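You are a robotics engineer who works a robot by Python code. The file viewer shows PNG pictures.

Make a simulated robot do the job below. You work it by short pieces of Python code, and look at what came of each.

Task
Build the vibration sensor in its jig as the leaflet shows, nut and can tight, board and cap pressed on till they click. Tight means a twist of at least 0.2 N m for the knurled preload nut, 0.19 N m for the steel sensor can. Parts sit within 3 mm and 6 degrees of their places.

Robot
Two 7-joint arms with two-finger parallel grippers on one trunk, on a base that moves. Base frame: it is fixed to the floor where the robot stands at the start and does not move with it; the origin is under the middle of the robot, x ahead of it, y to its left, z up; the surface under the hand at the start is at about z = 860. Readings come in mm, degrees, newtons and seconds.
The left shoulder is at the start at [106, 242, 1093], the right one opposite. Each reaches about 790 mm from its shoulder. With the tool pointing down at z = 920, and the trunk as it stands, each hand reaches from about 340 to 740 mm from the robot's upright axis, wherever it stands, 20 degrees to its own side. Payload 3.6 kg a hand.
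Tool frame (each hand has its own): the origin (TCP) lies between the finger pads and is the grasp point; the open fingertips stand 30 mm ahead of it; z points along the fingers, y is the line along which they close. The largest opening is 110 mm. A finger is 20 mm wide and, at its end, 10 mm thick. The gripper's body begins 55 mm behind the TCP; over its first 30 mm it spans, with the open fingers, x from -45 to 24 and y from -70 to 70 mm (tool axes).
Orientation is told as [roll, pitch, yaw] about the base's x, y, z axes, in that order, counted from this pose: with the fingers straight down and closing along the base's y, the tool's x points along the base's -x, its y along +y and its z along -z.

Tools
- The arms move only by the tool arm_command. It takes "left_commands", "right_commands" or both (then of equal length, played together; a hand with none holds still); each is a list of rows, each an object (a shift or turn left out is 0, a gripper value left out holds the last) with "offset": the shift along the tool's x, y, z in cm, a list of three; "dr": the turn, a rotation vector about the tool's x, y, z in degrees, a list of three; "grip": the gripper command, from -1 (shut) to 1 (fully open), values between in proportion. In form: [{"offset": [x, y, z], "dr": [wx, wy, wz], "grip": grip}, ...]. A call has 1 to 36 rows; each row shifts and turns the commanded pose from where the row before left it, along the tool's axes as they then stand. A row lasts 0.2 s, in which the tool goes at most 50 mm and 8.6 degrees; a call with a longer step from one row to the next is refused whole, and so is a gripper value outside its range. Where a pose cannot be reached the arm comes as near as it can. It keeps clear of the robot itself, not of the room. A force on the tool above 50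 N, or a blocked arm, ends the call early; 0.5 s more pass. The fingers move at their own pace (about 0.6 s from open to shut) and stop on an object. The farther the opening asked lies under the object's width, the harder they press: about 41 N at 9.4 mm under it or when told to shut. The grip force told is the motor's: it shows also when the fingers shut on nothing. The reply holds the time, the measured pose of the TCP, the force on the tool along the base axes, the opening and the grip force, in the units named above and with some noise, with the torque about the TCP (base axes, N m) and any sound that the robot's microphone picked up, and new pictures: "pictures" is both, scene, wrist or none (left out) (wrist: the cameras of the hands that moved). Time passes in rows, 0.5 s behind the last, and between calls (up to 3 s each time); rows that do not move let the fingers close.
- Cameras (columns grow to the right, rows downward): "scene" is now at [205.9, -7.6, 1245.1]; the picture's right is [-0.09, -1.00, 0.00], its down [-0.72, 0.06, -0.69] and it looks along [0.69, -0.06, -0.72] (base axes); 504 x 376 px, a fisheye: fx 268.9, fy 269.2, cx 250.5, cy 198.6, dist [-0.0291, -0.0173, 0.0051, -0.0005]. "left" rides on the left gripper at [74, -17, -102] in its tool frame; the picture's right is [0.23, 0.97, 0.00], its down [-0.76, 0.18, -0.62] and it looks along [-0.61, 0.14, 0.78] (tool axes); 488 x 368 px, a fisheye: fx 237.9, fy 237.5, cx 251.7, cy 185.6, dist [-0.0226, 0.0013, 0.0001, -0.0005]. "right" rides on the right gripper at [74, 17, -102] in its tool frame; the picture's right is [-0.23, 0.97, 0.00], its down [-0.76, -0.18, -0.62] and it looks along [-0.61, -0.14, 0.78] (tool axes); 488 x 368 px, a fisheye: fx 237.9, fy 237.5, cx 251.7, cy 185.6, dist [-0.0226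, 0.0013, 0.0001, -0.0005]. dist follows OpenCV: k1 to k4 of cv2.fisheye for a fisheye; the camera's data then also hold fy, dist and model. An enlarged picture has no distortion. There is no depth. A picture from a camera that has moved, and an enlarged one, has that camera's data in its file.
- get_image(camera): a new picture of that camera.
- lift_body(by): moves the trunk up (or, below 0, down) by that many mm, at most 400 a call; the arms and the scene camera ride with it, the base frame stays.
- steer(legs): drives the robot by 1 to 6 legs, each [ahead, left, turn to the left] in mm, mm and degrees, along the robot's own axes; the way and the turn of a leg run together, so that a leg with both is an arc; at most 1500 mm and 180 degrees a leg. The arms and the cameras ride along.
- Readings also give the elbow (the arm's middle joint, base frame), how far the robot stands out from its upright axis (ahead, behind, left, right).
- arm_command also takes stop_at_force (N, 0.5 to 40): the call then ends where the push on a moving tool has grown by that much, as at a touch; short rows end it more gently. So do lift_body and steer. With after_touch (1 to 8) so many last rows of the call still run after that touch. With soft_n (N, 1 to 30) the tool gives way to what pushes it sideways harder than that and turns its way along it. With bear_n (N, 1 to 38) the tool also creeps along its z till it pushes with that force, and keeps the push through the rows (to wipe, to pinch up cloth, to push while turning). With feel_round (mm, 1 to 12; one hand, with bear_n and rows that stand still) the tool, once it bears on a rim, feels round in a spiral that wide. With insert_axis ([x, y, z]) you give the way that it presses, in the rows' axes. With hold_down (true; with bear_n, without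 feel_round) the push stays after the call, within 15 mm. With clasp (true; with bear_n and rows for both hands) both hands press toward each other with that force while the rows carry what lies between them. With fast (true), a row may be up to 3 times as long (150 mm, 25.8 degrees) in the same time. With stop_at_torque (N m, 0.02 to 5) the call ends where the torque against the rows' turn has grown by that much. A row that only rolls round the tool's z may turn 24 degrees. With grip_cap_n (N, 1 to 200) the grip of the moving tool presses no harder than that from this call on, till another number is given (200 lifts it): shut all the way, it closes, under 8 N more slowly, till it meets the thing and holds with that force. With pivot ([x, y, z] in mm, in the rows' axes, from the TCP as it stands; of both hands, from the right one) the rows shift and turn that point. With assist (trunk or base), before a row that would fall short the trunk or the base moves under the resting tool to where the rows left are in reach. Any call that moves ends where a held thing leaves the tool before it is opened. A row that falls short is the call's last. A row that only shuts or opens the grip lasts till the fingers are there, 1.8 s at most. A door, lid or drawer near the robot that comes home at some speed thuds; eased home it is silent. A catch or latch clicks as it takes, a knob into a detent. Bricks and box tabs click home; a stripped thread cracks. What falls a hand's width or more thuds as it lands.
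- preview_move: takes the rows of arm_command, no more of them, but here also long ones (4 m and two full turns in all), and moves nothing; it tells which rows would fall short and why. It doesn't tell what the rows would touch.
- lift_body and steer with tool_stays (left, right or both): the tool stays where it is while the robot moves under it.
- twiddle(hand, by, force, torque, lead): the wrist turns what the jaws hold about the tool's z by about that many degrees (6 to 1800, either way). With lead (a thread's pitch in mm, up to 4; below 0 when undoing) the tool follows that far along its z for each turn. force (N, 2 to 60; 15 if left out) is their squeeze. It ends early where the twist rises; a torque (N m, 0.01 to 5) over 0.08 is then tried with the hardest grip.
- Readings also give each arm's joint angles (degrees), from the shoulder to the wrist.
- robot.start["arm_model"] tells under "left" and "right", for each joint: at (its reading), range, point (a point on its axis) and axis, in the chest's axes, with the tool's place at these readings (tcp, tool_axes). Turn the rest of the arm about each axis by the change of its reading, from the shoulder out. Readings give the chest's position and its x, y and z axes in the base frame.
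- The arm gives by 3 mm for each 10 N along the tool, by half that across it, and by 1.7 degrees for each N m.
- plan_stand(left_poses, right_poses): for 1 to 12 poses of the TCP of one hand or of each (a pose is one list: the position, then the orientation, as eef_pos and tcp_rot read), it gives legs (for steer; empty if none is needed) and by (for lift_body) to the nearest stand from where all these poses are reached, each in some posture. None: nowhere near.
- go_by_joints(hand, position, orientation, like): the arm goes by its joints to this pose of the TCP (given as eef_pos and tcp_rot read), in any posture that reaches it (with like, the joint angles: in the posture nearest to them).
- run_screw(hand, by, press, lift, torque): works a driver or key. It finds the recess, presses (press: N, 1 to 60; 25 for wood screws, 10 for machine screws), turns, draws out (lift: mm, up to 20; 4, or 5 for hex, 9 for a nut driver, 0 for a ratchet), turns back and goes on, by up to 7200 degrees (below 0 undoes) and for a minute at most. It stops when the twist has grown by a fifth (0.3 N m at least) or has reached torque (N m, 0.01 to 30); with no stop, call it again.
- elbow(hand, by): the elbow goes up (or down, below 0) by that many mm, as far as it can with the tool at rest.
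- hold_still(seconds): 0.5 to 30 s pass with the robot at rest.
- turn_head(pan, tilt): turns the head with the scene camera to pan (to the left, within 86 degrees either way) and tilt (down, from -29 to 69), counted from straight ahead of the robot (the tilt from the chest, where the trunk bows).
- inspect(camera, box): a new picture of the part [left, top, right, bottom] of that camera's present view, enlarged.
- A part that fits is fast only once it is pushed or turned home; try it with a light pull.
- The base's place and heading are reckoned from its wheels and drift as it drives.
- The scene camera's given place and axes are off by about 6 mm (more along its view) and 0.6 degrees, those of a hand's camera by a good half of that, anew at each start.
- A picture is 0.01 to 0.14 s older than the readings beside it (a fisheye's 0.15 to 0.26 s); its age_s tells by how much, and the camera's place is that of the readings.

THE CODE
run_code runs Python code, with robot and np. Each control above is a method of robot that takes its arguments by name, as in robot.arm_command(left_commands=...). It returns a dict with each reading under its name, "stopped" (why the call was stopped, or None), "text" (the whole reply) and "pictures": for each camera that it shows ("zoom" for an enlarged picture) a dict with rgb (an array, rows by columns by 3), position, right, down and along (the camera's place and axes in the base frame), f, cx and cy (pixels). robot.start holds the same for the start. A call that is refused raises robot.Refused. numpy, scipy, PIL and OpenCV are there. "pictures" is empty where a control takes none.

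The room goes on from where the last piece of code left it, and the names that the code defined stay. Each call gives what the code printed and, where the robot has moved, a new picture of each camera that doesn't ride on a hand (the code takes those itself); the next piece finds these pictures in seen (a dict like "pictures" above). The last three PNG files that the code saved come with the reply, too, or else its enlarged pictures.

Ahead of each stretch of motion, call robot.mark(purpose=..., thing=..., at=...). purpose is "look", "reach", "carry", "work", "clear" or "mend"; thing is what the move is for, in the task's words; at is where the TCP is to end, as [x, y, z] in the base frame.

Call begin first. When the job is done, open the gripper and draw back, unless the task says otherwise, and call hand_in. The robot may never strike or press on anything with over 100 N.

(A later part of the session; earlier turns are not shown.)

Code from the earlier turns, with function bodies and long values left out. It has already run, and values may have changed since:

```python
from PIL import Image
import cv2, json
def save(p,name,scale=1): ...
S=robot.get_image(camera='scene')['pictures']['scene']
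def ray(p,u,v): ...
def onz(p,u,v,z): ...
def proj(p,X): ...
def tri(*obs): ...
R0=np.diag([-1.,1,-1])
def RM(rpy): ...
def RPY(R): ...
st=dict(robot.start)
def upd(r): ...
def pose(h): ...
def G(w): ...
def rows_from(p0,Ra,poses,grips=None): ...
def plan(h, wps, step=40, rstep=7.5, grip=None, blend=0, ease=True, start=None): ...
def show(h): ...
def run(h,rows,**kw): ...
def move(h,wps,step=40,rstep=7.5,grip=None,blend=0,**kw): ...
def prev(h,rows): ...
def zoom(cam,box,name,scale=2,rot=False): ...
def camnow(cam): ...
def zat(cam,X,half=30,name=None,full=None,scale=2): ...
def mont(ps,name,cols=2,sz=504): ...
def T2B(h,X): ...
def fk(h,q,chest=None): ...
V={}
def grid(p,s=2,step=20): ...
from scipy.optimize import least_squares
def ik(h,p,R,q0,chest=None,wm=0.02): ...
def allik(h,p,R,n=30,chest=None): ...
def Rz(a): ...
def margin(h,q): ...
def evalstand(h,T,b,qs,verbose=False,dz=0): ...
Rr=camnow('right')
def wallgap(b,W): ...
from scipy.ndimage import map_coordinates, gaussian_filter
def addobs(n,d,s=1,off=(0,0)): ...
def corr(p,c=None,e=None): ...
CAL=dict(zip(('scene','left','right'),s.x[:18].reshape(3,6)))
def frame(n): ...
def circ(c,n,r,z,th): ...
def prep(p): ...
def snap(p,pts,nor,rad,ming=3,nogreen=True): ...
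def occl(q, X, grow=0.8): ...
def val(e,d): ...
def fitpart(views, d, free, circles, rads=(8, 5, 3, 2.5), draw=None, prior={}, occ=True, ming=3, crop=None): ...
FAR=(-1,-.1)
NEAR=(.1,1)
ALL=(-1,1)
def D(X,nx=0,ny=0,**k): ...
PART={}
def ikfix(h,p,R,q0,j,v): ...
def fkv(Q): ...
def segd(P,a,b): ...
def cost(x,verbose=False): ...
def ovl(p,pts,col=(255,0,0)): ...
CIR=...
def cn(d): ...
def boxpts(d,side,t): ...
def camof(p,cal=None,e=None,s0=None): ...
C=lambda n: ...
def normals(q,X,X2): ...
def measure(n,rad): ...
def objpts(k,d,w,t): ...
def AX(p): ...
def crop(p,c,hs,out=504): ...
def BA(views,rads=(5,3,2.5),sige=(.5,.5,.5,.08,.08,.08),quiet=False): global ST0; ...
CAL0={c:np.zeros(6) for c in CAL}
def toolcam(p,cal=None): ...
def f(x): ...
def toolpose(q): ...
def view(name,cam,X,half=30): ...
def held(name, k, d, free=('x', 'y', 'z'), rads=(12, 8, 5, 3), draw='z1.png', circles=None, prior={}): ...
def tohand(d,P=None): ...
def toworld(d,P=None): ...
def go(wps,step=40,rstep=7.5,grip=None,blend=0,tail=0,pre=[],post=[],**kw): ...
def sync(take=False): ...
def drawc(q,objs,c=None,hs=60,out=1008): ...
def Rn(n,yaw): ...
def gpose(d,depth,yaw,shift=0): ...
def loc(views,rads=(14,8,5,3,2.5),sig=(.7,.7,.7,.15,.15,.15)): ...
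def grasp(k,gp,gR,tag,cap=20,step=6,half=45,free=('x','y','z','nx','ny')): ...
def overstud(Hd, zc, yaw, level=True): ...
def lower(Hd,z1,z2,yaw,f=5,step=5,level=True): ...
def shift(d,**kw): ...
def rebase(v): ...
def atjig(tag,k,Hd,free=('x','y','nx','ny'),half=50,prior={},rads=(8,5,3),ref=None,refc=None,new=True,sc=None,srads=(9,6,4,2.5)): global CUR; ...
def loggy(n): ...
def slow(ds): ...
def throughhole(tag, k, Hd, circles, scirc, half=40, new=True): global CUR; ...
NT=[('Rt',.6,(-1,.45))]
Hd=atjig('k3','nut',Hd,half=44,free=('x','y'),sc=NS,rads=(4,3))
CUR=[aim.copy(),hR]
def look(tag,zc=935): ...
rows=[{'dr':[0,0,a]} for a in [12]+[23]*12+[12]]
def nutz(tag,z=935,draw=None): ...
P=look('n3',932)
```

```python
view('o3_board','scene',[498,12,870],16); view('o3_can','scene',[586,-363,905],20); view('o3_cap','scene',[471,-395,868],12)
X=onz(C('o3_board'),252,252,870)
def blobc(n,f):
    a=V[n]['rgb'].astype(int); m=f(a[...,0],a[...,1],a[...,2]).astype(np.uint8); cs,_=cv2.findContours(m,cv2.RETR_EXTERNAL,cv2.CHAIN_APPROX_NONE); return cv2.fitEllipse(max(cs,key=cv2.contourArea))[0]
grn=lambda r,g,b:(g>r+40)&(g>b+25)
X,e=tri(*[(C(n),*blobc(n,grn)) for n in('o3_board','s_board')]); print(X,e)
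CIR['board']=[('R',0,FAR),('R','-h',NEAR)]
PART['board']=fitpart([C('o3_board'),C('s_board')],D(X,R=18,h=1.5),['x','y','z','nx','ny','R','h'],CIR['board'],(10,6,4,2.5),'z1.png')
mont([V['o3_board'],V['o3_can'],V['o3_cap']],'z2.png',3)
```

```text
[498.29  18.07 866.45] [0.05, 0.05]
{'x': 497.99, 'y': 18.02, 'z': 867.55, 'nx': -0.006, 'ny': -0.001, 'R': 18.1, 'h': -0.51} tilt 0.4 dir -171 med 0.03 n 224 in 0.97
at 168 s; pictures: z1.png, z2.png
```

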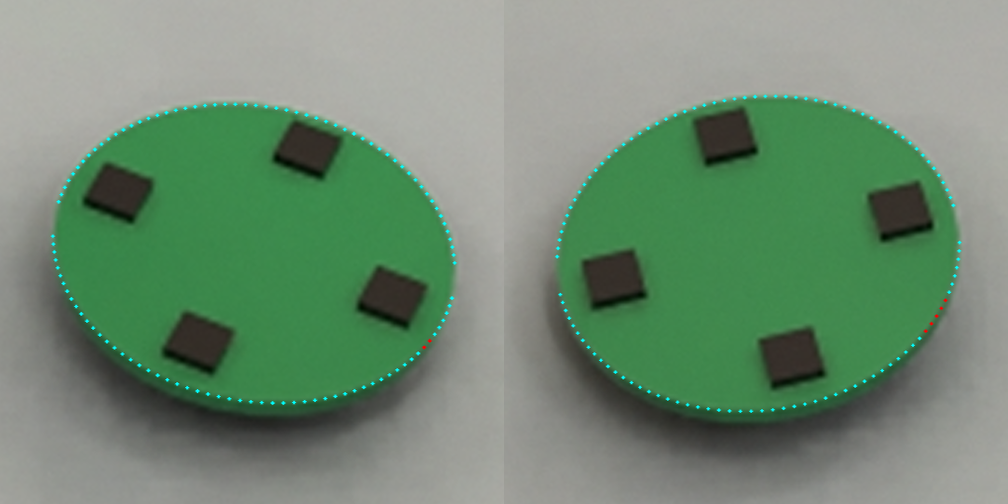

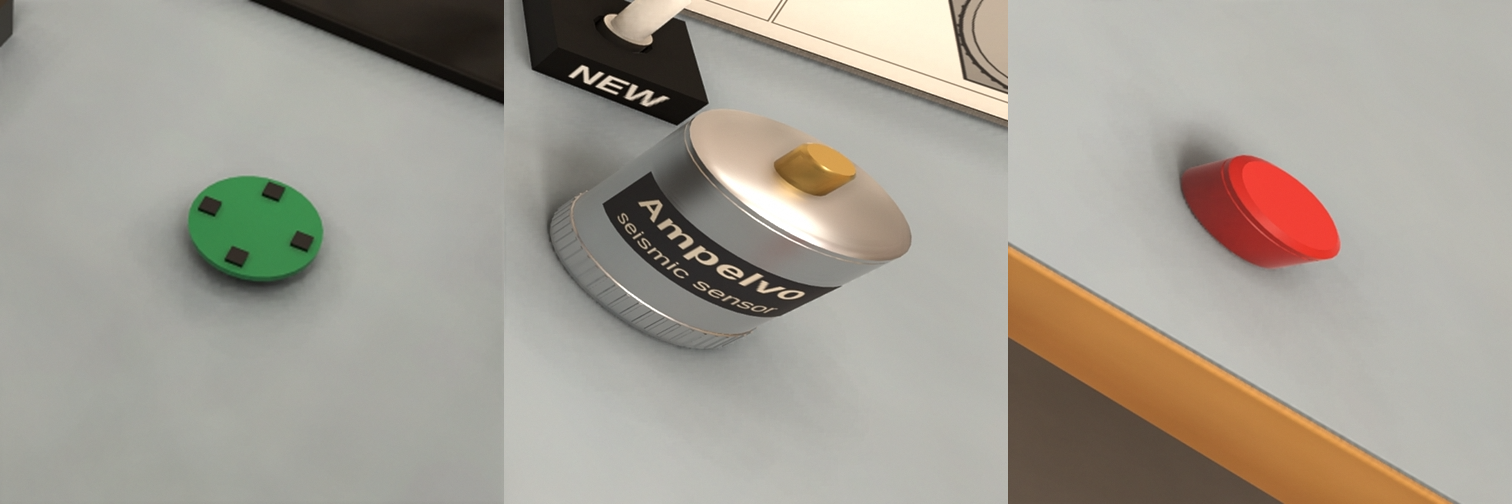

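```python
ch=np.array([onz(C('o3_board'),*uv,868.3) for uv in[(273,190),(209,205),(237,256),(302,241)]]); print(np.degrees(np.arctan2(*(ch[0]-ch[2])[1::-1])),np.degrees(np.arctan2(*(ch[1]-ch[3])[1::-1])))
CIR['board']=[('R',0,ALL)]; PART['board'].update(nx=0,ny=0,R=18.0)
CUR=[np.array([470.8,168.3,955.]),RM([0,-.1,-113])]
gp,gR,n=gpose(PART['board'],6,-88); print(gp)
robot.mark(purpose='reach',thing='board',at=list(map(float,gp)))
go([([CUR[0][0],CUR[0][1],997],None),([484,95,990],[0,0,-100]),(gp+n*55,gR),(gp+n*22,None)],step=34,blend=18,grip=50,post=slow([4,2]),tail=1); CUR[0]=gp+n*16
view('p3_m','left',cn(PART['board'])[0],50); view('p3_sb','scene',cn(PART['board'])[0]+[0,0,10],18); view('p3_s','scene',[471.6,166,910],22); rebase('p3_s')
aim=CUR[0].copy()
Hd=held('p3_m','board',tohand(PART['board']),('x','y','z'),(16,10,5,3))
d=fitpart([C('p3_m'),C('o3_board'),C('s_board')],PART['board'],['x','y','z','R'],CIR['board'],(16,10,5,3),'z2.png')
save(V['p3_s'],'z3.png')
```

```text
12.633569731127599 101.77719185403168
[497.99  18.02 891.55]
left t 170.1 pos [498.8, 15.8, 908.1] rot [0.0, -0.1, -87.8] F [0.0, -0.2, 0.0] M [-0.03, 0.02, 0.01] w 50.0 ff 0.1 stopped None
   > left joints allow a turn about the tool's z of: [190.0, -150.0]
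   q [-53.4, 96.3, 66.6, 133.7, 125.0, -106.3, 18.8] elbow [384.7, 281.6, 1108.7]
   by camera [497.58  16.84 906.2 ] [  0.09  -0.14 -87.88] aim [497.99  18.02 913.55] [  0.   0. -88.]
loc ('scene', 170.1) [ 0.05 -0.01 -0.03 -0.02  0.01 -0.01] med 0.01 in 0.98 n 59
{'x': 471.32, 'y': 166.87, 'z': 940.64, 'nx': 0, 'ny': 0, 'rs': 3.02, 'R': 22.8, 'r': 3.99, 'H': 53.39} tilt 0.0 dir 0 med 0.20 n 188 in 0.94
{'x': -0.84, 'y': -1.32, 'z': -39.81, 'nx': np.float64(0.0), 'ny': np.float64(0.0), 'R': 18.0, 'h': -0.51} tilt 0.0 dir 0 med 0.21 n 118 in 0.91
{'x': 497.54, 'y': 17.93, 'z': 868.3, 'nx': 0, 'ny': 0, 'R': 17.99, 'h': -0.51} tilt 0.0 dir 0 med 0.25 n 276 in 0.85
at 170 s; pictures: scene, z1.png, z2.png, z3.png
```

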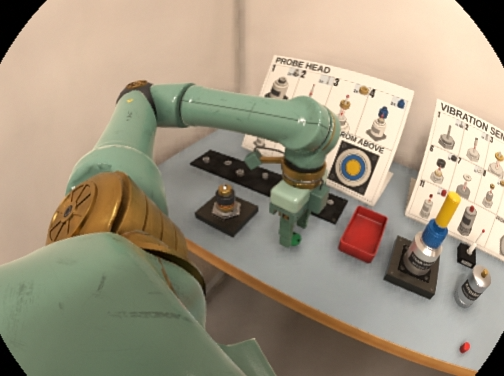

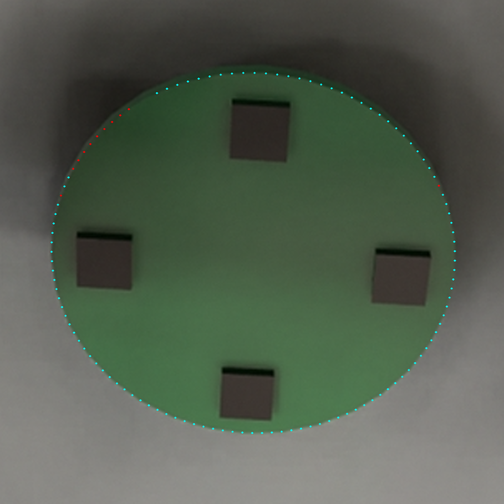

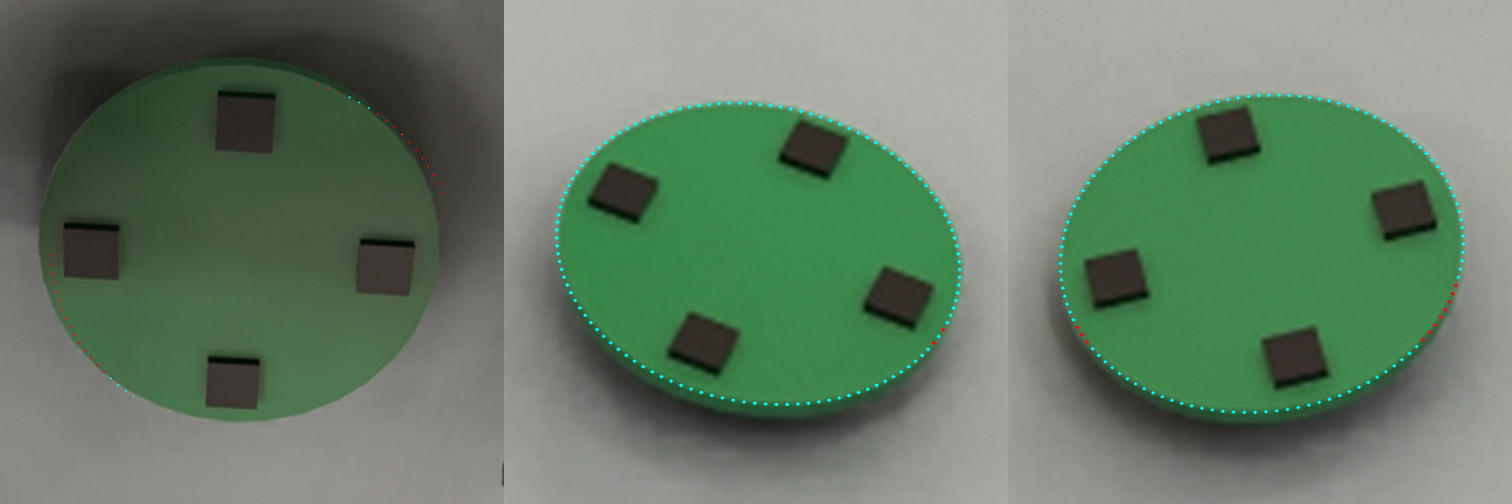

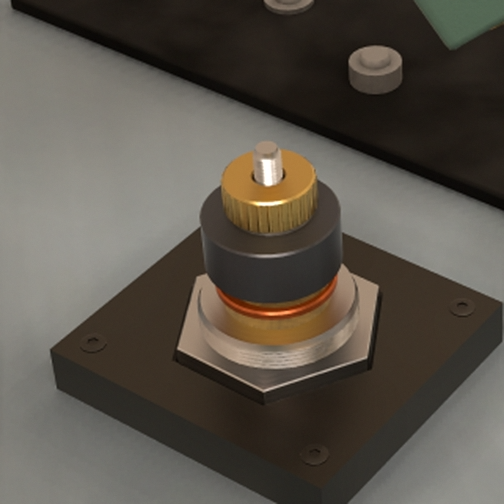

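```python
CUR[0]=aim+.8*(cn(PART['board'])[0]-cn(toworld(Hd))[0])
Hd=grasp('board',gp,gR,'q3_m',cap=40,half=54)
```

```text
left t 171.4 pos [497.6, 17.9, 891.9] rot [0.0, -0.2, -87.8] F [-0.2, 0.4, 0.6] M [-0.01, -0.02, 0.01] w 50.0 ff 0.1 stopped None
   > left joints allow a turn about the tool's z of: [190.0, -150.0]
   q [-55.1, 96.0, 64.9, 133.9, 120.9, -103.1, 17.3] elbow [383.3, 283.1, 1104.3]
   by camera [497.29  17.91 891.18] [  0.09  -0.13 -88.03] aim [497.99  18.02 891.55] [  0.   0. -88.]
left t 172.5 pos [497.6, 17.6, 892.0] rot [-0.1, -0.1, -87.8] F [-0.3, -0.7, -0.9] M [0.02, 0.02, 0.0] w 34.0 ff 41.1 stopped None
   > left joints allow a turn about the tool's z of: [190.0, -150.0]
   by camera [497.33  17.61 891.18] [ -0.01  -0.07 -88.01] aim [497.99  18.02 891.55] [  0.   0. -88.]
{'x': -1.42, 'y': -0.15, 'z': -21.16, 'nx': -0.021, 'ny': -0.054, 'R': 18.0, 'h': -0.51} tilt 3.3 dir -111 med 0.20 n 85 in 0.84
at 173 s; pictures: scene, z1.png
```

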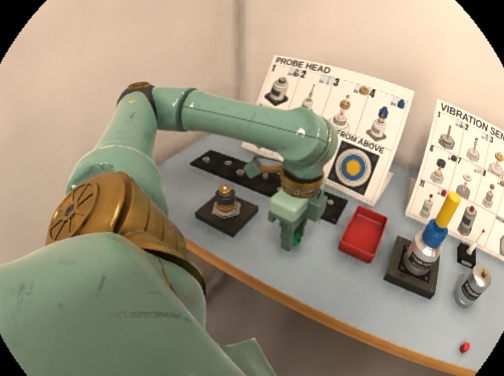

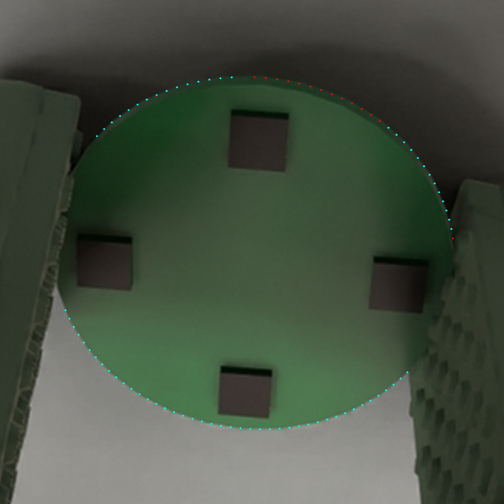

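```python
def handcam(name):
    q=toolcam(V[name],np.r_[CAL0['left'][:3],CAL['left'][3:]])
    for a in('position','right','down','along'): q[a]=R0@q[a]
    q['pose']={'left':(np.zeros(3),R0)}; return q
def chips(name):
    a=gaussian_filter(V[name]['rgb'].astype(float),(.6,.6,0)); g=(a[...,1]-a[...,0])/(a[...,1]+a[...,0]+1)
    m=(g<0.0).astype(np.uint8); nl,lab,stt,cen=cv2.connectedComponentsWithStats(m)
    return np.array([cen[i] for i in range(1,nl) if 500<stt[i,4]<3000 and stt[i,4]>.7*stt[i,2]*stt[i,3]])
def chipmodel(x,rho,hc=.5):
    n=np.array([x[3],x[4],np.sqrt(1-x[3]**2-x[4]**2)]); return circ(x[:3],n,rho,hc,np.radians(x[5]+np.arange(4)*90))
def chipfit(name,x0,rho=None):
    q=handcam(name); c=chips(name); P=proj(q,chipmodel(x0,13.3)); c=np.array([c[np.linalg.norm(c-p,axis=1).argmin()] for p in P])
    if rho is None: s=least_squares(lambda x:np.r_[(proj(q,chipmodel(x,x[6]))-c).ravel(),(x[2]-x0[2])*10],np.r_[x0,13.3])
    else: s=least_squares(lambda x:(proj(q,chipmodel(x,rho))-c).ravel(),x0)
    print(s.x[:3],'tilt deg',s.x[3:5]*57.3,s.x[5:],np.abs(s.fun).max()); return s.x
xa=chipfit('p3_m',np.array([-.84,-1.32,-39.8,0,0,10.])); RHO=xa[6]
xb=chipfit('q3_m',np.array([0,0,-23.5,0,0,10.]),RHO)
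BC=[('R',0,FAR),('R',-1.6,(.3,1))]
Hd=held('q3_m','board',dict(Hd,x=0,y=0,z=-23.5,nx=0,ny=0),('x','y','z','nx','ny'),(6,4,3),circles=BC)
```

```text
[ -0.56  -1.28 -39.8 ] tilt deg [ 0.74 -0.22] [ 9.99 13.3 ] 0.06626726253605852
[ -0.04   0.04 -22.16] tilt deg [ 0.34 -2.6 ] [9.92] 0.333239115017534
{'x': -0.68, 'y': -0.02, 'z': -21.73, 'nx': 0.003, 'ny': -0.049, 'R': 18.0, 'h': -0.51} tilt 2.8 dir -87 med 0.22 n 86 in 1.00
at 173 s; pictures: z1.png
```

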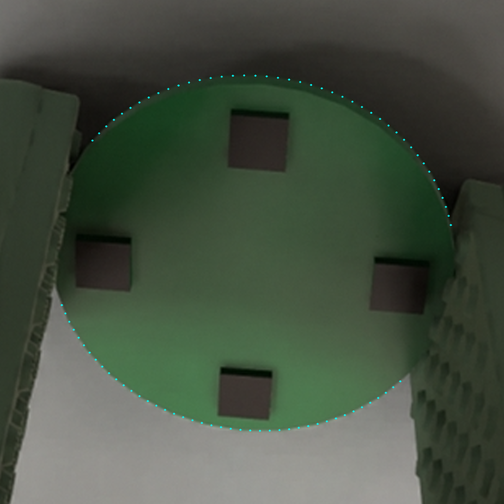

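```python
Hd.update(x=-.5,y=0,z=-22,nx=0,ny=-.045)
hp,hR=overstud(Hd,955,-94,True)
def slowv(ds,R): return [{'offset':[float(x) for x in R.T@[0,0,-d/10]]} for d in ds]
robot.mark(purpose='carry',thing='board',at=list(map(float,hp-[0,0,11])))
go([(CUR[0]+[0,0,50],None),(hp+[6,-55,22],hR),(hp+[0,0,12],hR)],step=32,rstep=8.3,blend=22,post=slowv([5,4,2,1],hR),tail=1); CUR[0]=hp.copy()
aim=CUR[0].copy()
view('r3_held','left',cn(toworld(Hd))[0],54); xb=chipfit('r3_held',xb,RHO)
Hd=held('r3_held','board',Hd,('x','y','z','nx','ny'),(6,4,3),circles=BC)
P=look('r3',950); W=toworld(Hd,P); print(cn(W)[0]-cn(PART['base'])[0],cn(W)[1]*57.3,P[0]-aim)
Image.fromarray(drawc(C('r3_s'),[(PART['base'],CIR['base'][:2]),(W,BC[:1])],[471,167,945],126,756)).save('z3.png')
```

```text
left t 175.2 pos [470.6, 166.7, 976.8] rot [-2.5, -0.1, -94.1] F [0.8, 0.1, -0.4] M [0.01, -0.03, 0.01] w 34.0 ff 41.0 stopped None
   > left joints allow a turn about the tool's z of: [190.0, -170.0]
   q [-53.1, 70.9, 88.1, 128.8, 157.9, -146.8, 10.3] elbow [265.6, 333.5, 1064.7]
   by camera [470.25 165.56 975.74] [ -2.46   0.02 -94.13] aim [472.27 166.3  988.98] [ -2.58   0.   -94.  ]
[ -0.4   -0.   -21.62] tilt deg [ 0.51 -2.67] [10.08] 0.2346462785361041
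{'x': -0.51, 'y': 0.03, 'z': -22.06, 'nx': -0.005, 'ny': -0.047, 'R': 18.0, 'h': -0.51} tilt 2.7 dir -96 med 0.22 n 85 in 1.00
loc ('scene', 175.2) [-0.12  0.05 -0.13  0.   -0.01  0.02] med 0.01 in 0.98 n 180
loc ('left', 175.2) [ 0.48  0.06  0.46 -0.02 -0.08  0.05] med 0.26 in 1.00 n 35
   tool [470.95 165.59 976.23] [ -2.38   0.01 -94.08]
[-1.22 -0.71 13.54] [-0.28  0.28 57.3 ] [-1.33 -0.71 -0.75]
at 175 s; pictures: scene, z1.png, z2.png, z3.png
```

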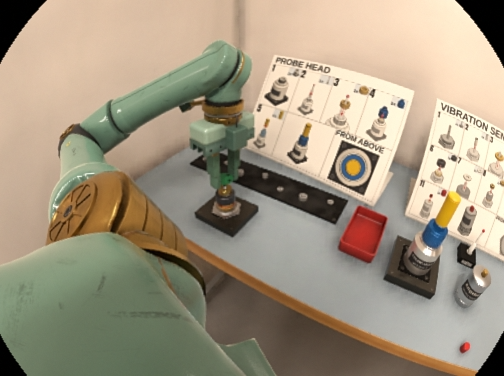

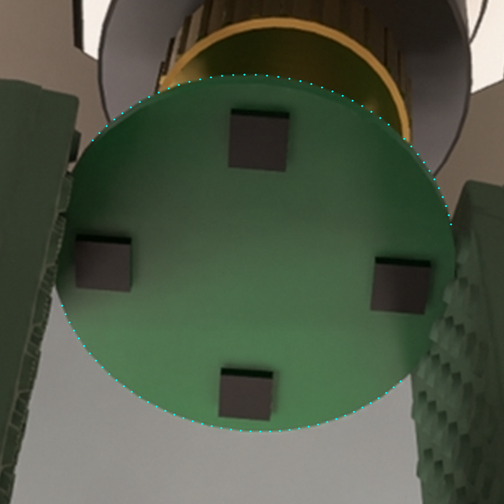

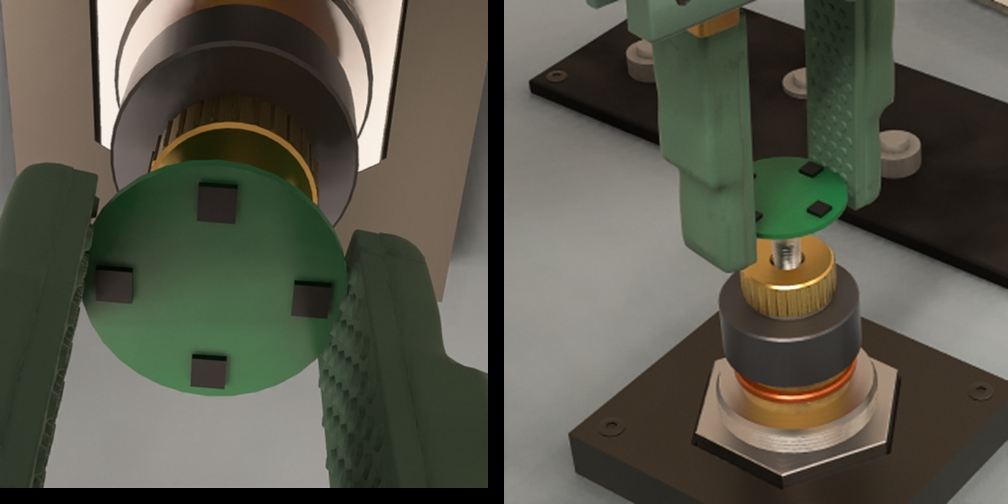

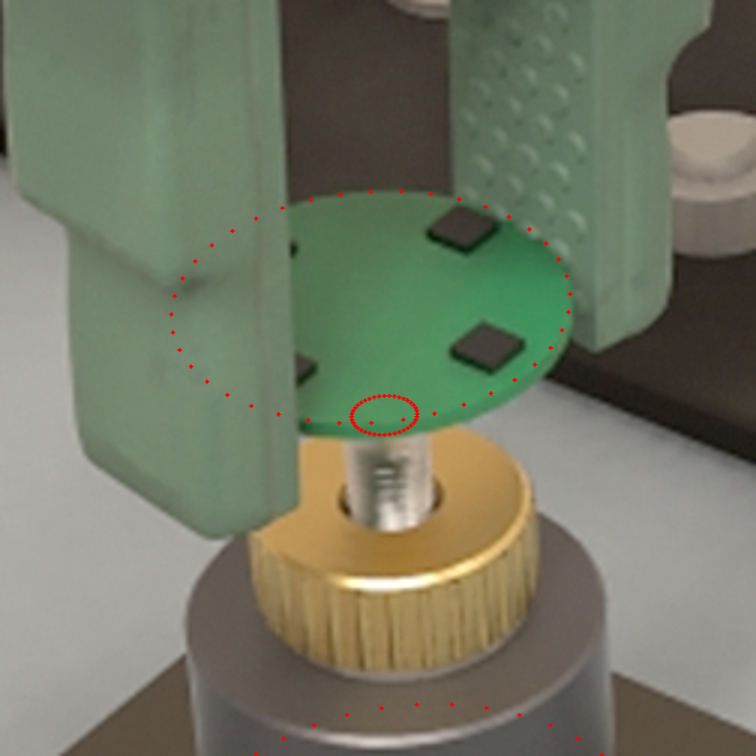

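```python
CUR=P
r=go([(CUR[0]+[.95,.55,-2],None),(CUR[0]+[.95,.55,-12.2],None)],step=2,stop_at_force=4)
def bcheck(tag):
    global xb,Hd,P
    view(tag+'_held','left',cn(toworld(Hd))[0],54); xb=chipfit(tag+'_held',xb,RHO)
    Hd=held(tag+'_held','board',dict(Hd,x=xb[0],y=xb[1],z=xb[2]-.3,nx=xb[3]-.01,ny=xb[4]),('x','y','z','nx','ny'),(6,4,3),circles=BC,draw=None)
    P=look(tag,945); W=toworld(Hd,P); print('board-stud',cn(W)[0]-cn(PART['base'])[0],cn(W)[1]*57.3)
    Image.fromarray(drawc(C(tag+'_s'),[(PART['base'],CIR['base'][:2]),(W,BC[:1])],[471,167,940],126,756)).save('z3.png')
bcheck('s3')
```

```text
left t 177.5 pos [472.2, 166.3, 965.5] rot [-2.7, -0.1, -94.0] F [1.1, -2.2, -1.5] M [-0.04, 0.06, 0.02] w 34.0 ff 40.3 stopped stopped in row 8 (left hand): the force on the tool changed by as much as was asked; the commanded pose now lies on the row's line, as far along as the tool got
   > left joints allow a turn about the tool's z of: [190.0, -170.0]
   > heard: snap
   > stopped in row 8 (left hand): the force on the tool changed by as much as was asked; the commanded pose now lies on the row's line, as far along as the tool got
   q [-51.2, 70.0, 84.5, 128.9, 154.4, -144.8, 7.9] elbow [264.9, 332.1, 1057.2]
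   by camera [471.64 166.42 965.66] [ -2.64  -0.18 -94.1 ] aim [471.9  166.14 964.03] [ -2.38   0.01 -94.08]
[ -0.47   0.02 -21.45] tilt deg [ 0.68 -2.63] [10.11] 0.11481965161783592
{'x': -0.7, 'y': 0.05, 'z': -21.68, 'nx': -0.002, 'ny': -0.047, 'R': 18.0, 'h': -0.51} tilt 2.7 dir -93 med 0.21 n 86 in 0.99
loc ('scene', 177.5) [-0.03  0.1  -0.12 -0.01 -0.    0.03] med 0.23 in 0.98 n 165
loc ('left', 177.5) [ 0.44  0.05 -0.8   0.06 -0.07  0.  ] med 0.27 in 1.00 n 34
   tool [472.22 166.57 964.8 ] [ -2.57  -0.12 -94.1 ]
board-stud [0.03 0.43 2.5 ] [-0.13  0.26 57.3 ]
at 178 s; pictures: scene, z2.png, z3.png
```

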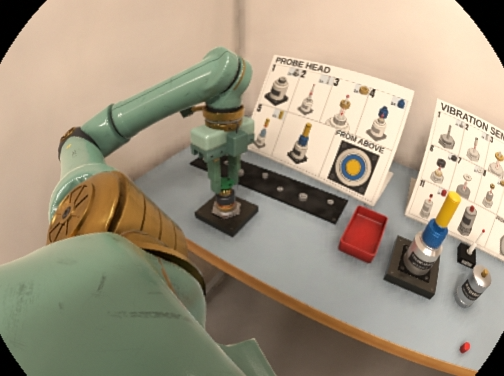

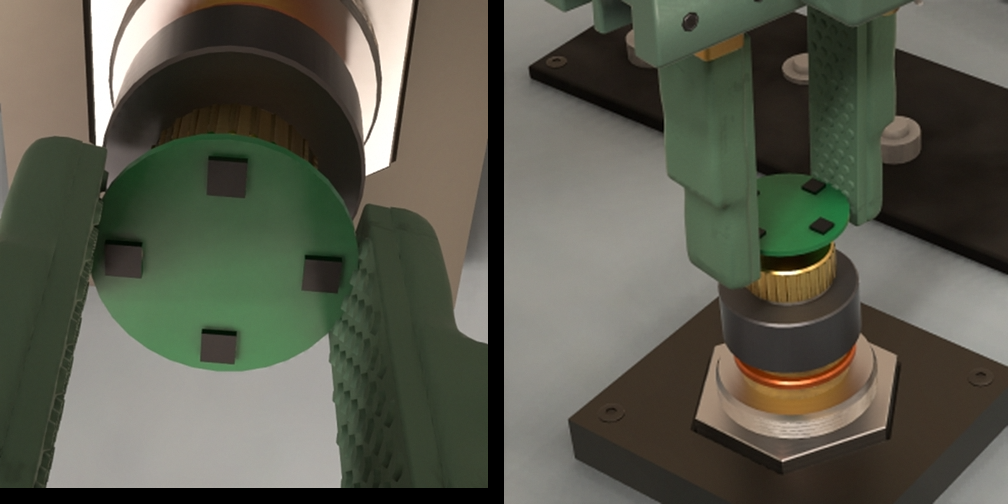

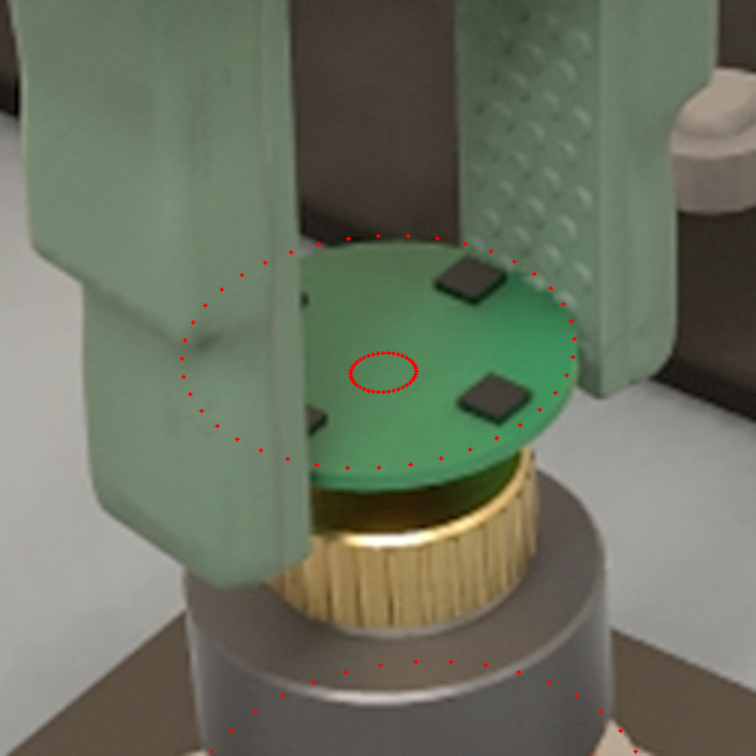

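```python
CUR=P
robot.mark(purpose='work',thing='board',at=list(map(float,CUR[0]+[0,0,1])))
r=shift([0,0,1.0],step=.35,stop_at_force=2,tail=3)
bcheck('t3')
for t_ in('s3','t3'): fitpart([C(t_+'_s')],dict(PART['board'],x=471.32,y=166.87,z=942.6),['z'],BC[:1],(5,3,2.5))
print(st['text'])
```

```text
left t 178.9 pos [471.1, 167.0, 967.0] rot [-2.5, 0.0, -94.0] F [-0.2, 0.7, 2.1] M [-0.02, -0.02, 0.01] w 34.0 ff 40.5 stopped stopped in row 5 (left hand): the force on the tool changed by as much as was asked; the commanded pose now lies on the row's line, as far along as the tool got
   > left joints allow a turn about the tool's z of: [190.0, -170.0]
   > heard: pop
   > stopped in row 5 (left hand): the force on the tool changed by as much as was asked; the commanded pose now lies on the row's line, as far along as the tool got
   q [-51.3, 70.0, 84.7, 129.1, 154.4, -144.9, 8.0] elbow [264.4, 332.8, 1057.8]
   by camera [470.95 167.33 965.15] [ -2.46   0.01 -94.21] aim [472.22 166.57 965.8 ] [ -2.57  -0.12 -94.1 ]
[ -0.37   0.06 -21.62] tilt deg [ 0.51 -2.77] [10.11] 0.14988900644547698
{'x': -0.76, 'y': 0.04, 'z': -21.57, 'nx': -0.0, 'ny': -0.046, 'R': 18.0, 'h': -0.51} tilt 2.6 dir -90 med 0.23 n 86 in 0.93
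loc ('scene', 178.9) [ 0.    0.06 -0.1  -0.01 -0.01  0.02] med 0.13 in 0.98 n 166
loc ('left', 178.9) [ 0.49  0.06 -0.09  0.01 -0.08  0.04] med 0.23 in 1.00 n 33
   tool [471.64 167.42 965.05] [ -2.38   0.03 -94.17]
board-stud [-0.48  1.39  2.85] [-0.27 -0.   57.3 ]
{'x': 471.32, 'y': 166.87, 'z': 942.6, 'nx': 0, 'ny': 0, 'R': 18.0, 'h': -0.51} tilt 0.0 dir 0 med 0.05 n 14 in 0.93
{'x': 471.32, 'y': 166.87, 'z': 943.34, 'nx': 0, 'ny': 0, 'R': 18.0, 'h': -0.51} tilt 0.0 dir 0 med 0.23 n 14 in 0.93
time_s: 178.9
left_eef_pos: [471.1, 167.0, 967.0]
left_tcp_rot: [-2.5, 0.0, -94.0]
left_force: [-0.2, 0.7, 2.1]
left_moment: [-0.02, -0.02, 0.01]
left_grip_width: 34.0
left_finger_force: 40.5
left_joint angles: [-51.3, 70.0, 84.7, 129.1, 154.4, -144.9, 8.0]
left_elbow: [264.4, 332.8, 1057.8]
right_eef_pos: [317.9, -592.3, 1114.5]
right_tcp_rot: [0.0, 0.2, -23.9]
right_force: [0.6, -0.6, 0.6]
right_moment: [-0.02, -0.01, -0.03]
right_grip_width: 110.0
right_finger_force: 0.1
right_joint angles: [161.1, 50.8, -124.9, 106.0, -93.1, 115.5, -172.3]
right_elbow: [45.4, -674.0, 1263.8]
left joints allow a turn about the tool's z of: [190.0, -170.0]
trunk travel left (down, up): [-212.0, 551.0]
robot x, y, heading: [17.8, -153.5, -23.3]
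stands out: [506.0, 311.0, 606.0, 545.0]
chest position: [93.3, -187.8, 1098.9]
chest axes: [[0.8907, -0.3874, -0.2377], [0.3989, 0.917, 0.0], [0.218, -0.0949, 0.9713]]
head pan, tilt: [63.9, 40.0]
heard: pop
stopped in row 5 (left hand): the force on the tool changed by as much as was asked; the commanded pose now lies on the row's line, as far along as the tool got
at 179 s; pictures: scene, z2.png, z3.png
```

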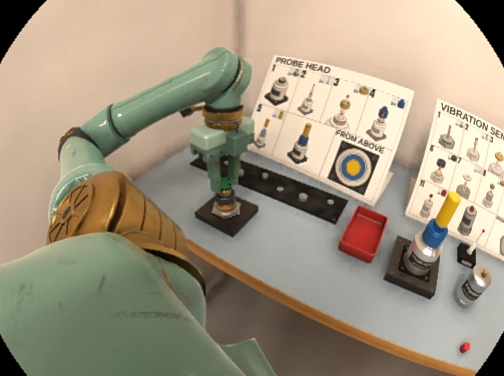

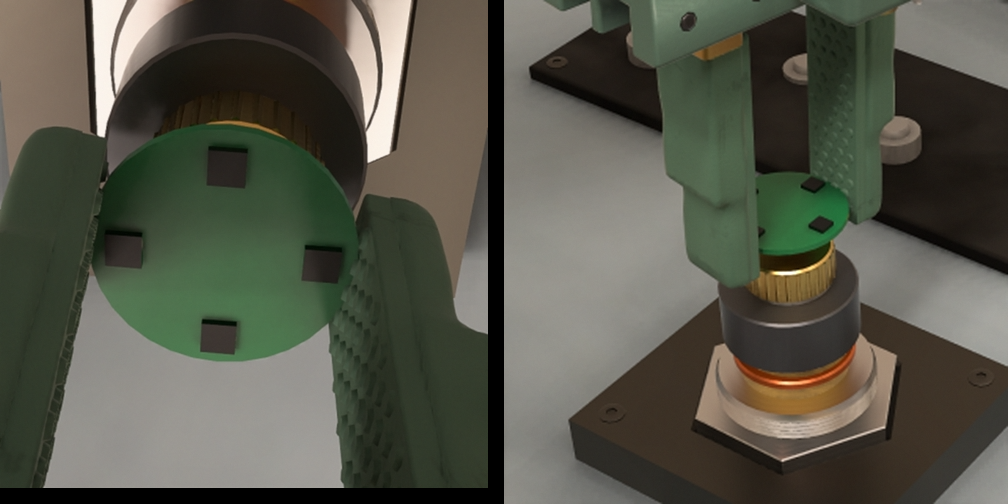

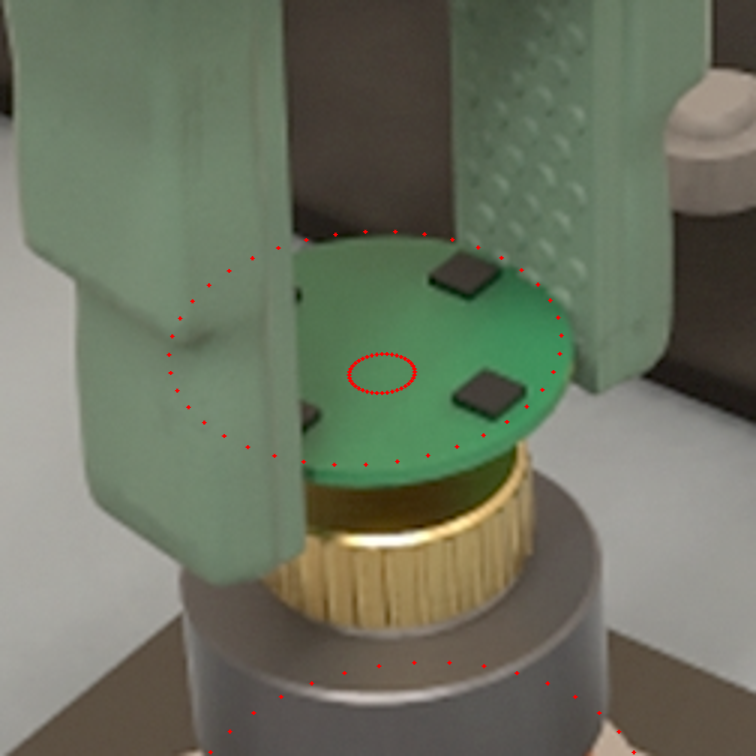

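```python
CUR=P
robot.mark(purpose='mend',thing='board',at=[472.2,166.3,964])
r=go([(CUR[0]+[.3,-.7,11],None)],step=4,tail=1)
bcheck('u3')
d=fitpart([C('u3_s'),C('u3_sj')],PART['base'],['x','y'],[('R','-H',(-.1,1))],(5,3,2.5))
d=fitpart([C('u3_s'),C('u3_l')],dict(PART['nut'],x=471.3,y=166.9,z=930.3),['x','y','z'],[('R',0,(0.2,1))],(5,3,2.5),'z1.png')
```

```text
left t 180.0 pos [471.6, 165.4, 976.8] rot [-2.5, -0.1, -94.0] F [-0.8, -0.1, -0.3] M [0.01, -0.02, -0.01] w 34.0 ff 41.1 stopped None
   > left joints allow a turn about the tool's z of: [190.0, -170.0]
   q [-53.1, 70.9, 88.0, 128.5, 157.5, -146.6, 9.9] elbow [267.7, 331.1, 1065.1]
   by camera [472.42 166.1  975.98] [ -2.42  -0.01 -94.12] aim [471.94 166.72 976.05] [ -2.38   0.03 -94.17]
[ -0.23   0.06 -21.89] tilt deg [ 0.31 -2.81] [10.15] 0.09312193218659104
{'x': -0.54, 'y': 0.02, 'z': -21.99, 'nx': -0.005, 'ny': -0.048, 'R': 18.0, 'h': -0.51} tilt 2.7 dir -96 med 0.22 n 85 in 0.96
loc ('scene', 180.0) [ 0.07  0.11 -0.1  -0.01 -0.    0.02] med 0.24 in 0.98 n 177
loc ('left', 180.0) [ 0.03  0.   -1.02  0.06 -0.01 -0.03] med 0.50 in 0.88 n 34
   tool [472.43 166.21 974.88] [ -2.42   0.05 -94.15]
board-stud [ 0.25 -0.03 12.27] [-0.29  0.27 57.3 ]
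{'x': 471.3, 'y': 167.12, 'z': 940.64, 'nx': 0, 'ny': 0, 'rs': 3.02, 'R': 22.8, 'r': 3.99, 'H': 53.39} tilt 0.0 dir 0 med 0.24 n 127 in 0.98
{'x': 471.36, 'y': 167.21, 'z': 930.44, 'nx': 0, 'ny': 0, 'R': 13.06, 'r': 4.36} tilt 0.0 dir 0 med 0.23 n 92 in 0.95
at 180 s; pictures: scene, z2.png, z3.png, z1.png
```

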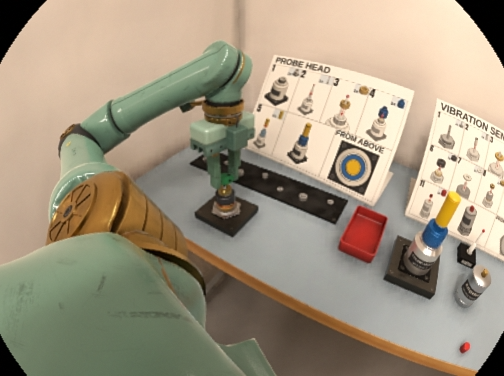

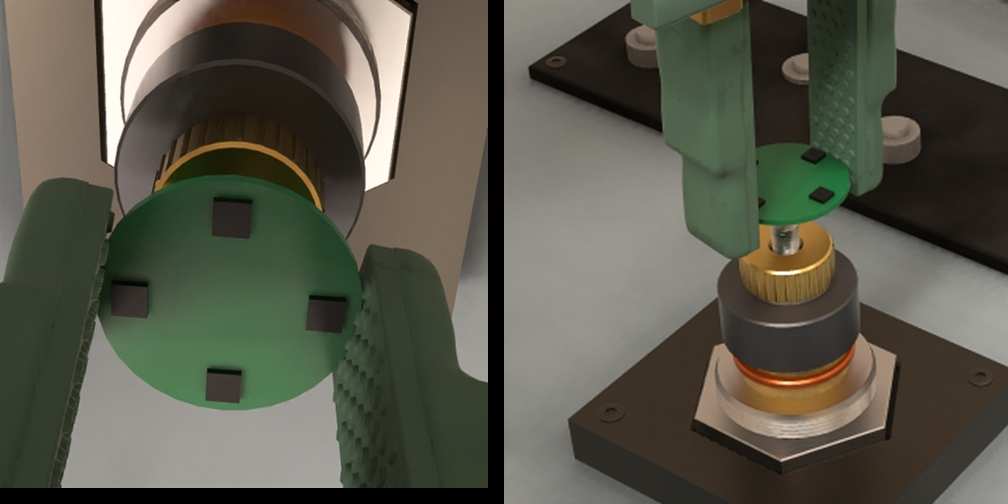

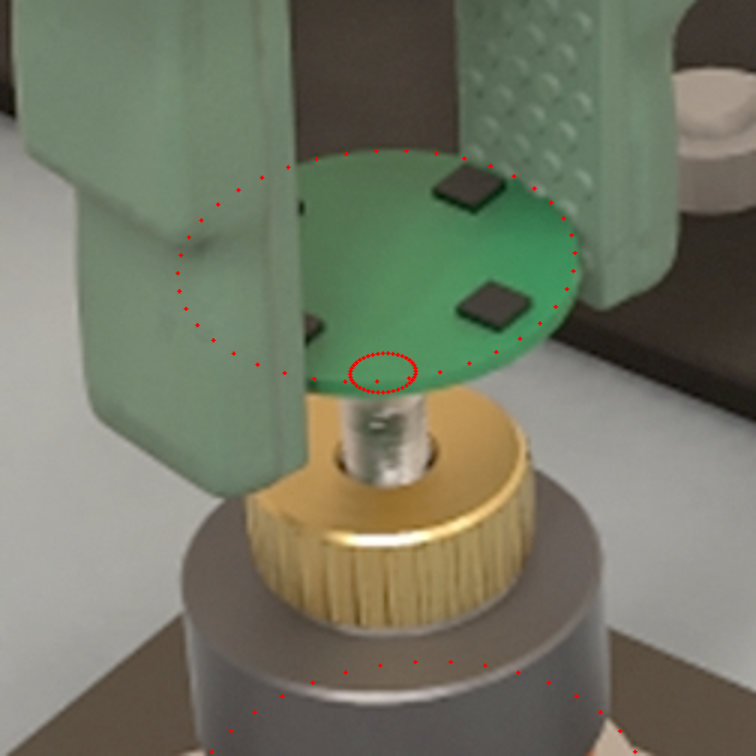

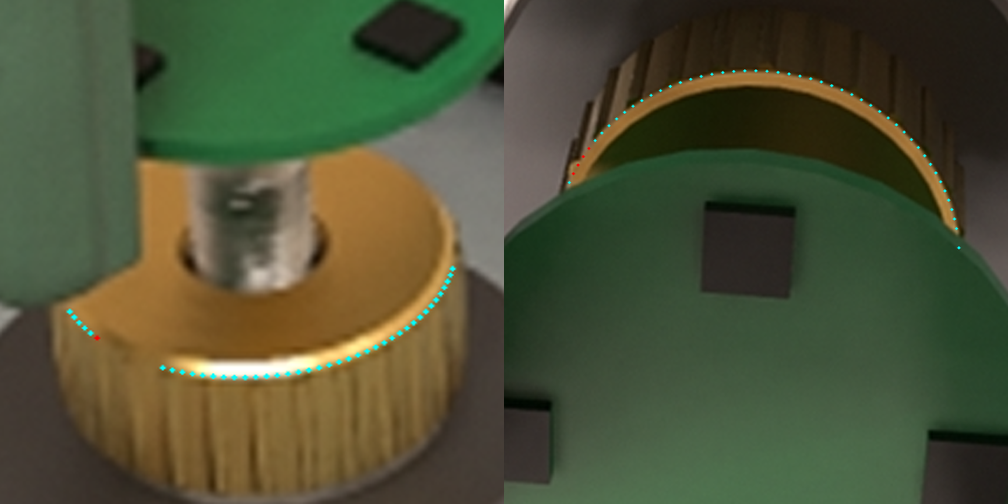

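```python
CUR=P; PART['base'].update(x=471.3,y=167.15)
robot.mark(purpose='work',thing='board',at=[472.0,166.6,964])
r=go([(CUR[0]+[-.4,.4,-2],None),(CUR[0]+[-.4,.4,-12.6],None)],step=2,stop_at_force=15,tail=3)
bcheck('v3')
fitpart([C('v3_s')],dict(PART['board'],x=471.3,y=167.15,z=942.6),['z'],BC[:1],(5,3,2.5))
```

```text
left t 182.4 pos [470.9, 166.8, 966.6] rot [-2.6, 0.0, -94.1] F [-2.1, 2.3, 4.2] M [0.03, 0.11, -0.02] w 34.0 ff 40.7 stopped None
   > left joints allow a turn about the tool's z of: [190.0, -170.0]
   > heard: snap
   q [-51.4, 70.1, 84.5, 128.8, 154.1, -144.6, 7.7] elbow [264.5, 330.4, 1058.0]
   by camera [471.89 166.76 966.38] [ -2.69  -0.05 -94.16] aim [472.03 166.61 962.28] [ -2.42   0.05 -94.15]
[ -0.29   0.03 -21.81] tilt deg [ 0.49 -2.67] [10.16] 0.1586692815894537
{'x': -0.63, 'y': 0.01, 'z': -21.88, 'nx': -0.003, 'ny': -0.046, 'R': 18.0, 'h': -0.51} tilt 2.7 dir -94 med 0.20 n 86 in 0.99
loc ('scene', 182.4) [-0.04  0.03 -0.09 -0.01 -0.01  0.02] med 0.22 in 0.97 n 170
loc ('left', 182.4) [ 0.37  0.04 -1.07  0.07 -0.06 -0.01] med 0.56 in 0.74 n 35
   tool [472.36 166.92 965.22] [ -2.63   0.02 -94.17]
board-stud [0.12 0.48 2.73] [-0.01  0.15 57.3 ]
{'x': 471.3, 'y': 167.15, 'z': 942.58, 'nx': 0, 'ny': 0, 'R': 18.0, 'h': -0.51} tilt 0.0 dir 0 med 0.12 n 14 in 0.93
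at 182 s; pictures: scene, z2.png, z3.png
```

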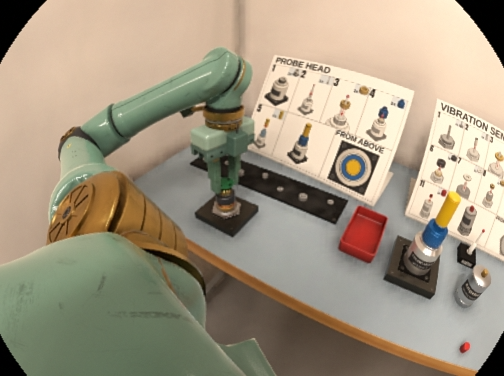

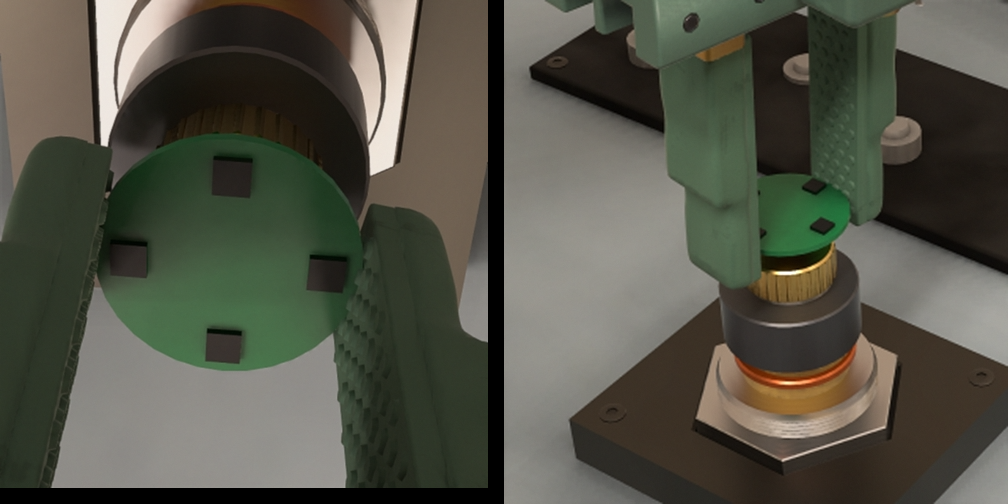

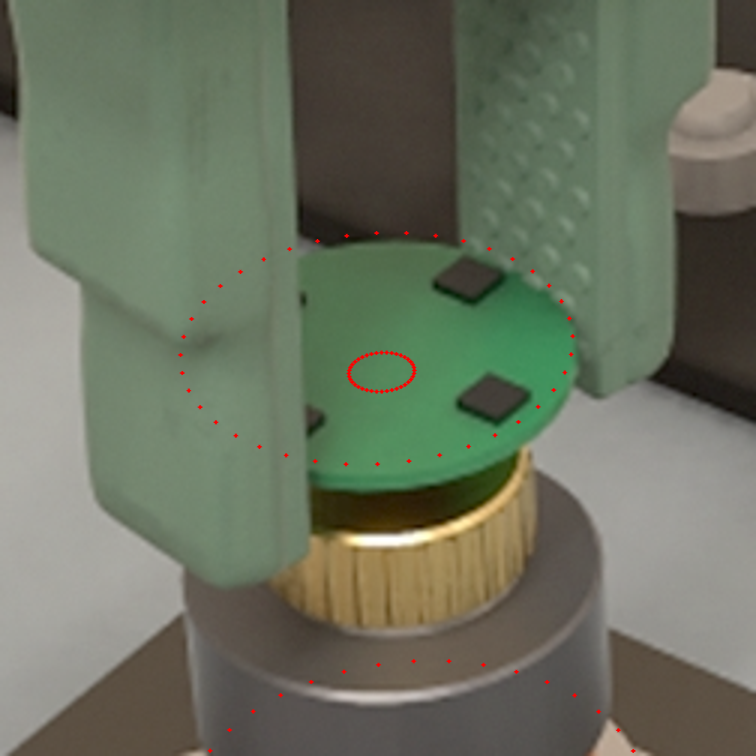

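```python
view('w3_probe','scene',[580,-225,1030],24); view('w3_pw','scene',[580,-240,950],62)
yel=lambda r,g,b:(r>b+90)&(g>b+60)
print('can top',tri((C('s_can'),303,110),(C('r_can'),231,385),(C('o3_can'),326,160)))
print('cap top',tri((C('s_cap'),269,208),(C('r_cap'),231,271),(C('o3_cap'),286,203)))
Rr['cam']='right';Rr['t']=2.3;Rr['stand']=0; S['cam']='scene';S['t']=2.3;S['stand']=0
print('probe plate',[onz(camof(Rr),*uv,874.3) for uv in[(262,127),(326,109),(281,182)]])
mont([V['w3_probe'],V['w3_pw']],'z1.png')
```

```text
can top (array([ 588.21, -364.3 ,  944.67]), [0.33, 0.33, 0.12])
cap top (array([ 471.77, -395.74,  874.6 ]), [0.77, 0.66, 0.81])
probe plate [array([ 532.52, -281.25,  874.3 ]), array([ 521.48, -176.7 ,  874.3 ]), array([ 646.9, -269.7,  874.3])]
at 182 s; pictures: z1.png
```

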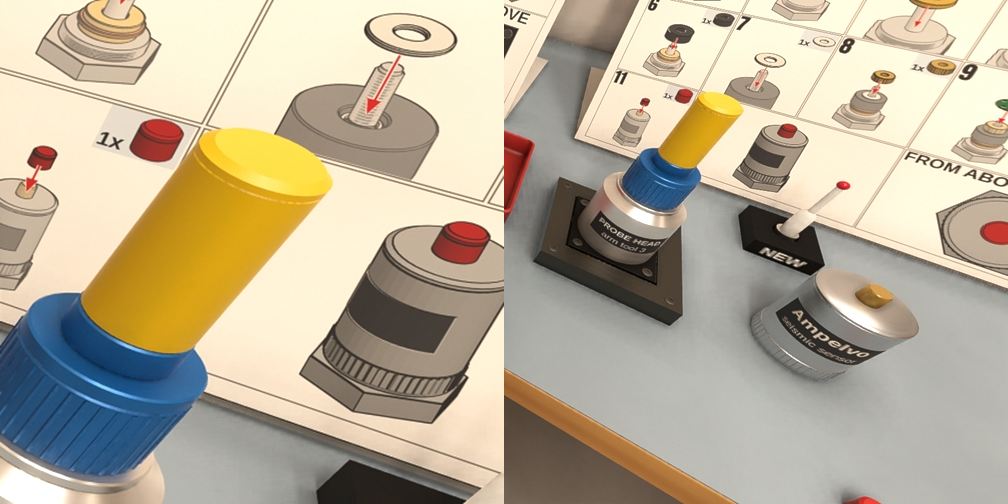

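```python
o,d_=ray(C('w3_probe'),267,153); print('probe top',o+d_*(584-o[0])/d_[0]); print('stylus foot',onz(C('w3_pw'),286,232,874))
CIR['can']=[('rc',0,ALL),('R','-H',ALL),('Rk','-Hb',(.2,1))]
PART['can']=fitpart([C(n) for n in('s_can','r_can','o3_can')],D([588.2,-364.3,944.7],rc=5,R=26,H=14,Rk=27.5,Hb=86),['x','y','z','rc','R','H','Rk','Hb'],CIR['can'],(14,10,6,4,3),'z1.png')
CIR['cap']=[('rc',0,NEAR),('R','-H',(-.5,0)),('R','-Hb',(.2,1))]
PART['cap']=fitpart([C(n) for n in('s_cap','r_cap','o3_cap')],D([471.8,-395.7,874.6],rc=7.6,R=9,H=1.5,Hb=16),['x','y','z','rc','R','H','Hb'],CIR['cap'],(10,6,4,3),'z2.png')
for p,o,v in [([471,167,1000],[0,0,-94],-53),([480,20,1000],[0,0,-70],115),([480,-60,1000],[0,0,-60],125),([470,-200,1000],[0,0,-50],125),([490,-320,1000],[0,0,-45],125),([588,-364,995],[0,0,-40],125),([588,-364,935],[0,0,-40],120)]:
    q,e=ikfix('left',np.array(p,float),RM(o),np.array([v,50,-100,110,135,-110,40.]) if v>0 else np.array(st['left_joint angles']),0,v); pts=fk('left',q)[2]
    print(p,q.round(0),round(e,1),pts[3].round(0),'forearm-probe top',segd(np.array([[584,-223,1052.]]),pts[3],pts[5]).round(0))
```

```text
probe top [ 584.   -221.08 1048.55]
stylus foot [ 711.23 -354.99  874.  ]
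{'x': 587.42, 'y': -363.91, 'z': 945.72, 'nx': 0, 'ny': 0, 'rc': 5.67, 'R': 26.55, 'H': 13.96, 'Rk': 26.07, 'Hb': 89.27} tilt 0.0 dir 0 med 0.42 n 855 in 0.71
{'x': 472.37, 'y': -397.43, 'z': 869.91, 'nx': 0, 'ny': 0, 'rc': 7.28, 'R': 9.64, 'H': 3.58, 'Hb': 12.39} tilt 0.0 dir 0 med 0.56 n 316 in 0.62
[471, 167, 1000] [ -53.   71.   93.  128.  163. -151.   14.] 0.0 [ 268.  333. 1068.] forearm-probe top [429.]
[480, 20, 1000] [ 115.   83.  -80.  134.  154. -131.   54.] 0.0 [ 386.  283. 1112.] forearm-probe top [298.]
[480, -60, 1000] [ 125.   67.  -93.  131.  148. -120.   69.] 0.0 [ 444.  224. 1147.] forearm-probe top [237.]
[470, -200, 1000] [ 125.   39.  -96.  118.  143. -108.   86.] 0.0 [ 500.   88. 1186.] forearm-probe top [180.]
[490, -320, 1000] [ 125.   17. -100.   92.  143. -104.   84.] 0.0 [ 496.  -31. 1201.] forearm-probe top [169.]
[588, -364, 995] [ 125.    4. -113.   58.  151. -102.   64.] 0.0 [ 475.  -98. 1198.] forearm-probe top [148.]
[588, -364, 935] [ 120.    4. -115.   61.  144.  -94.   62.] 0.0 [ 484.  -98. 1170.] forearm-probe top [104.]
at 182 s; pictures: z1.png, z2.png
```

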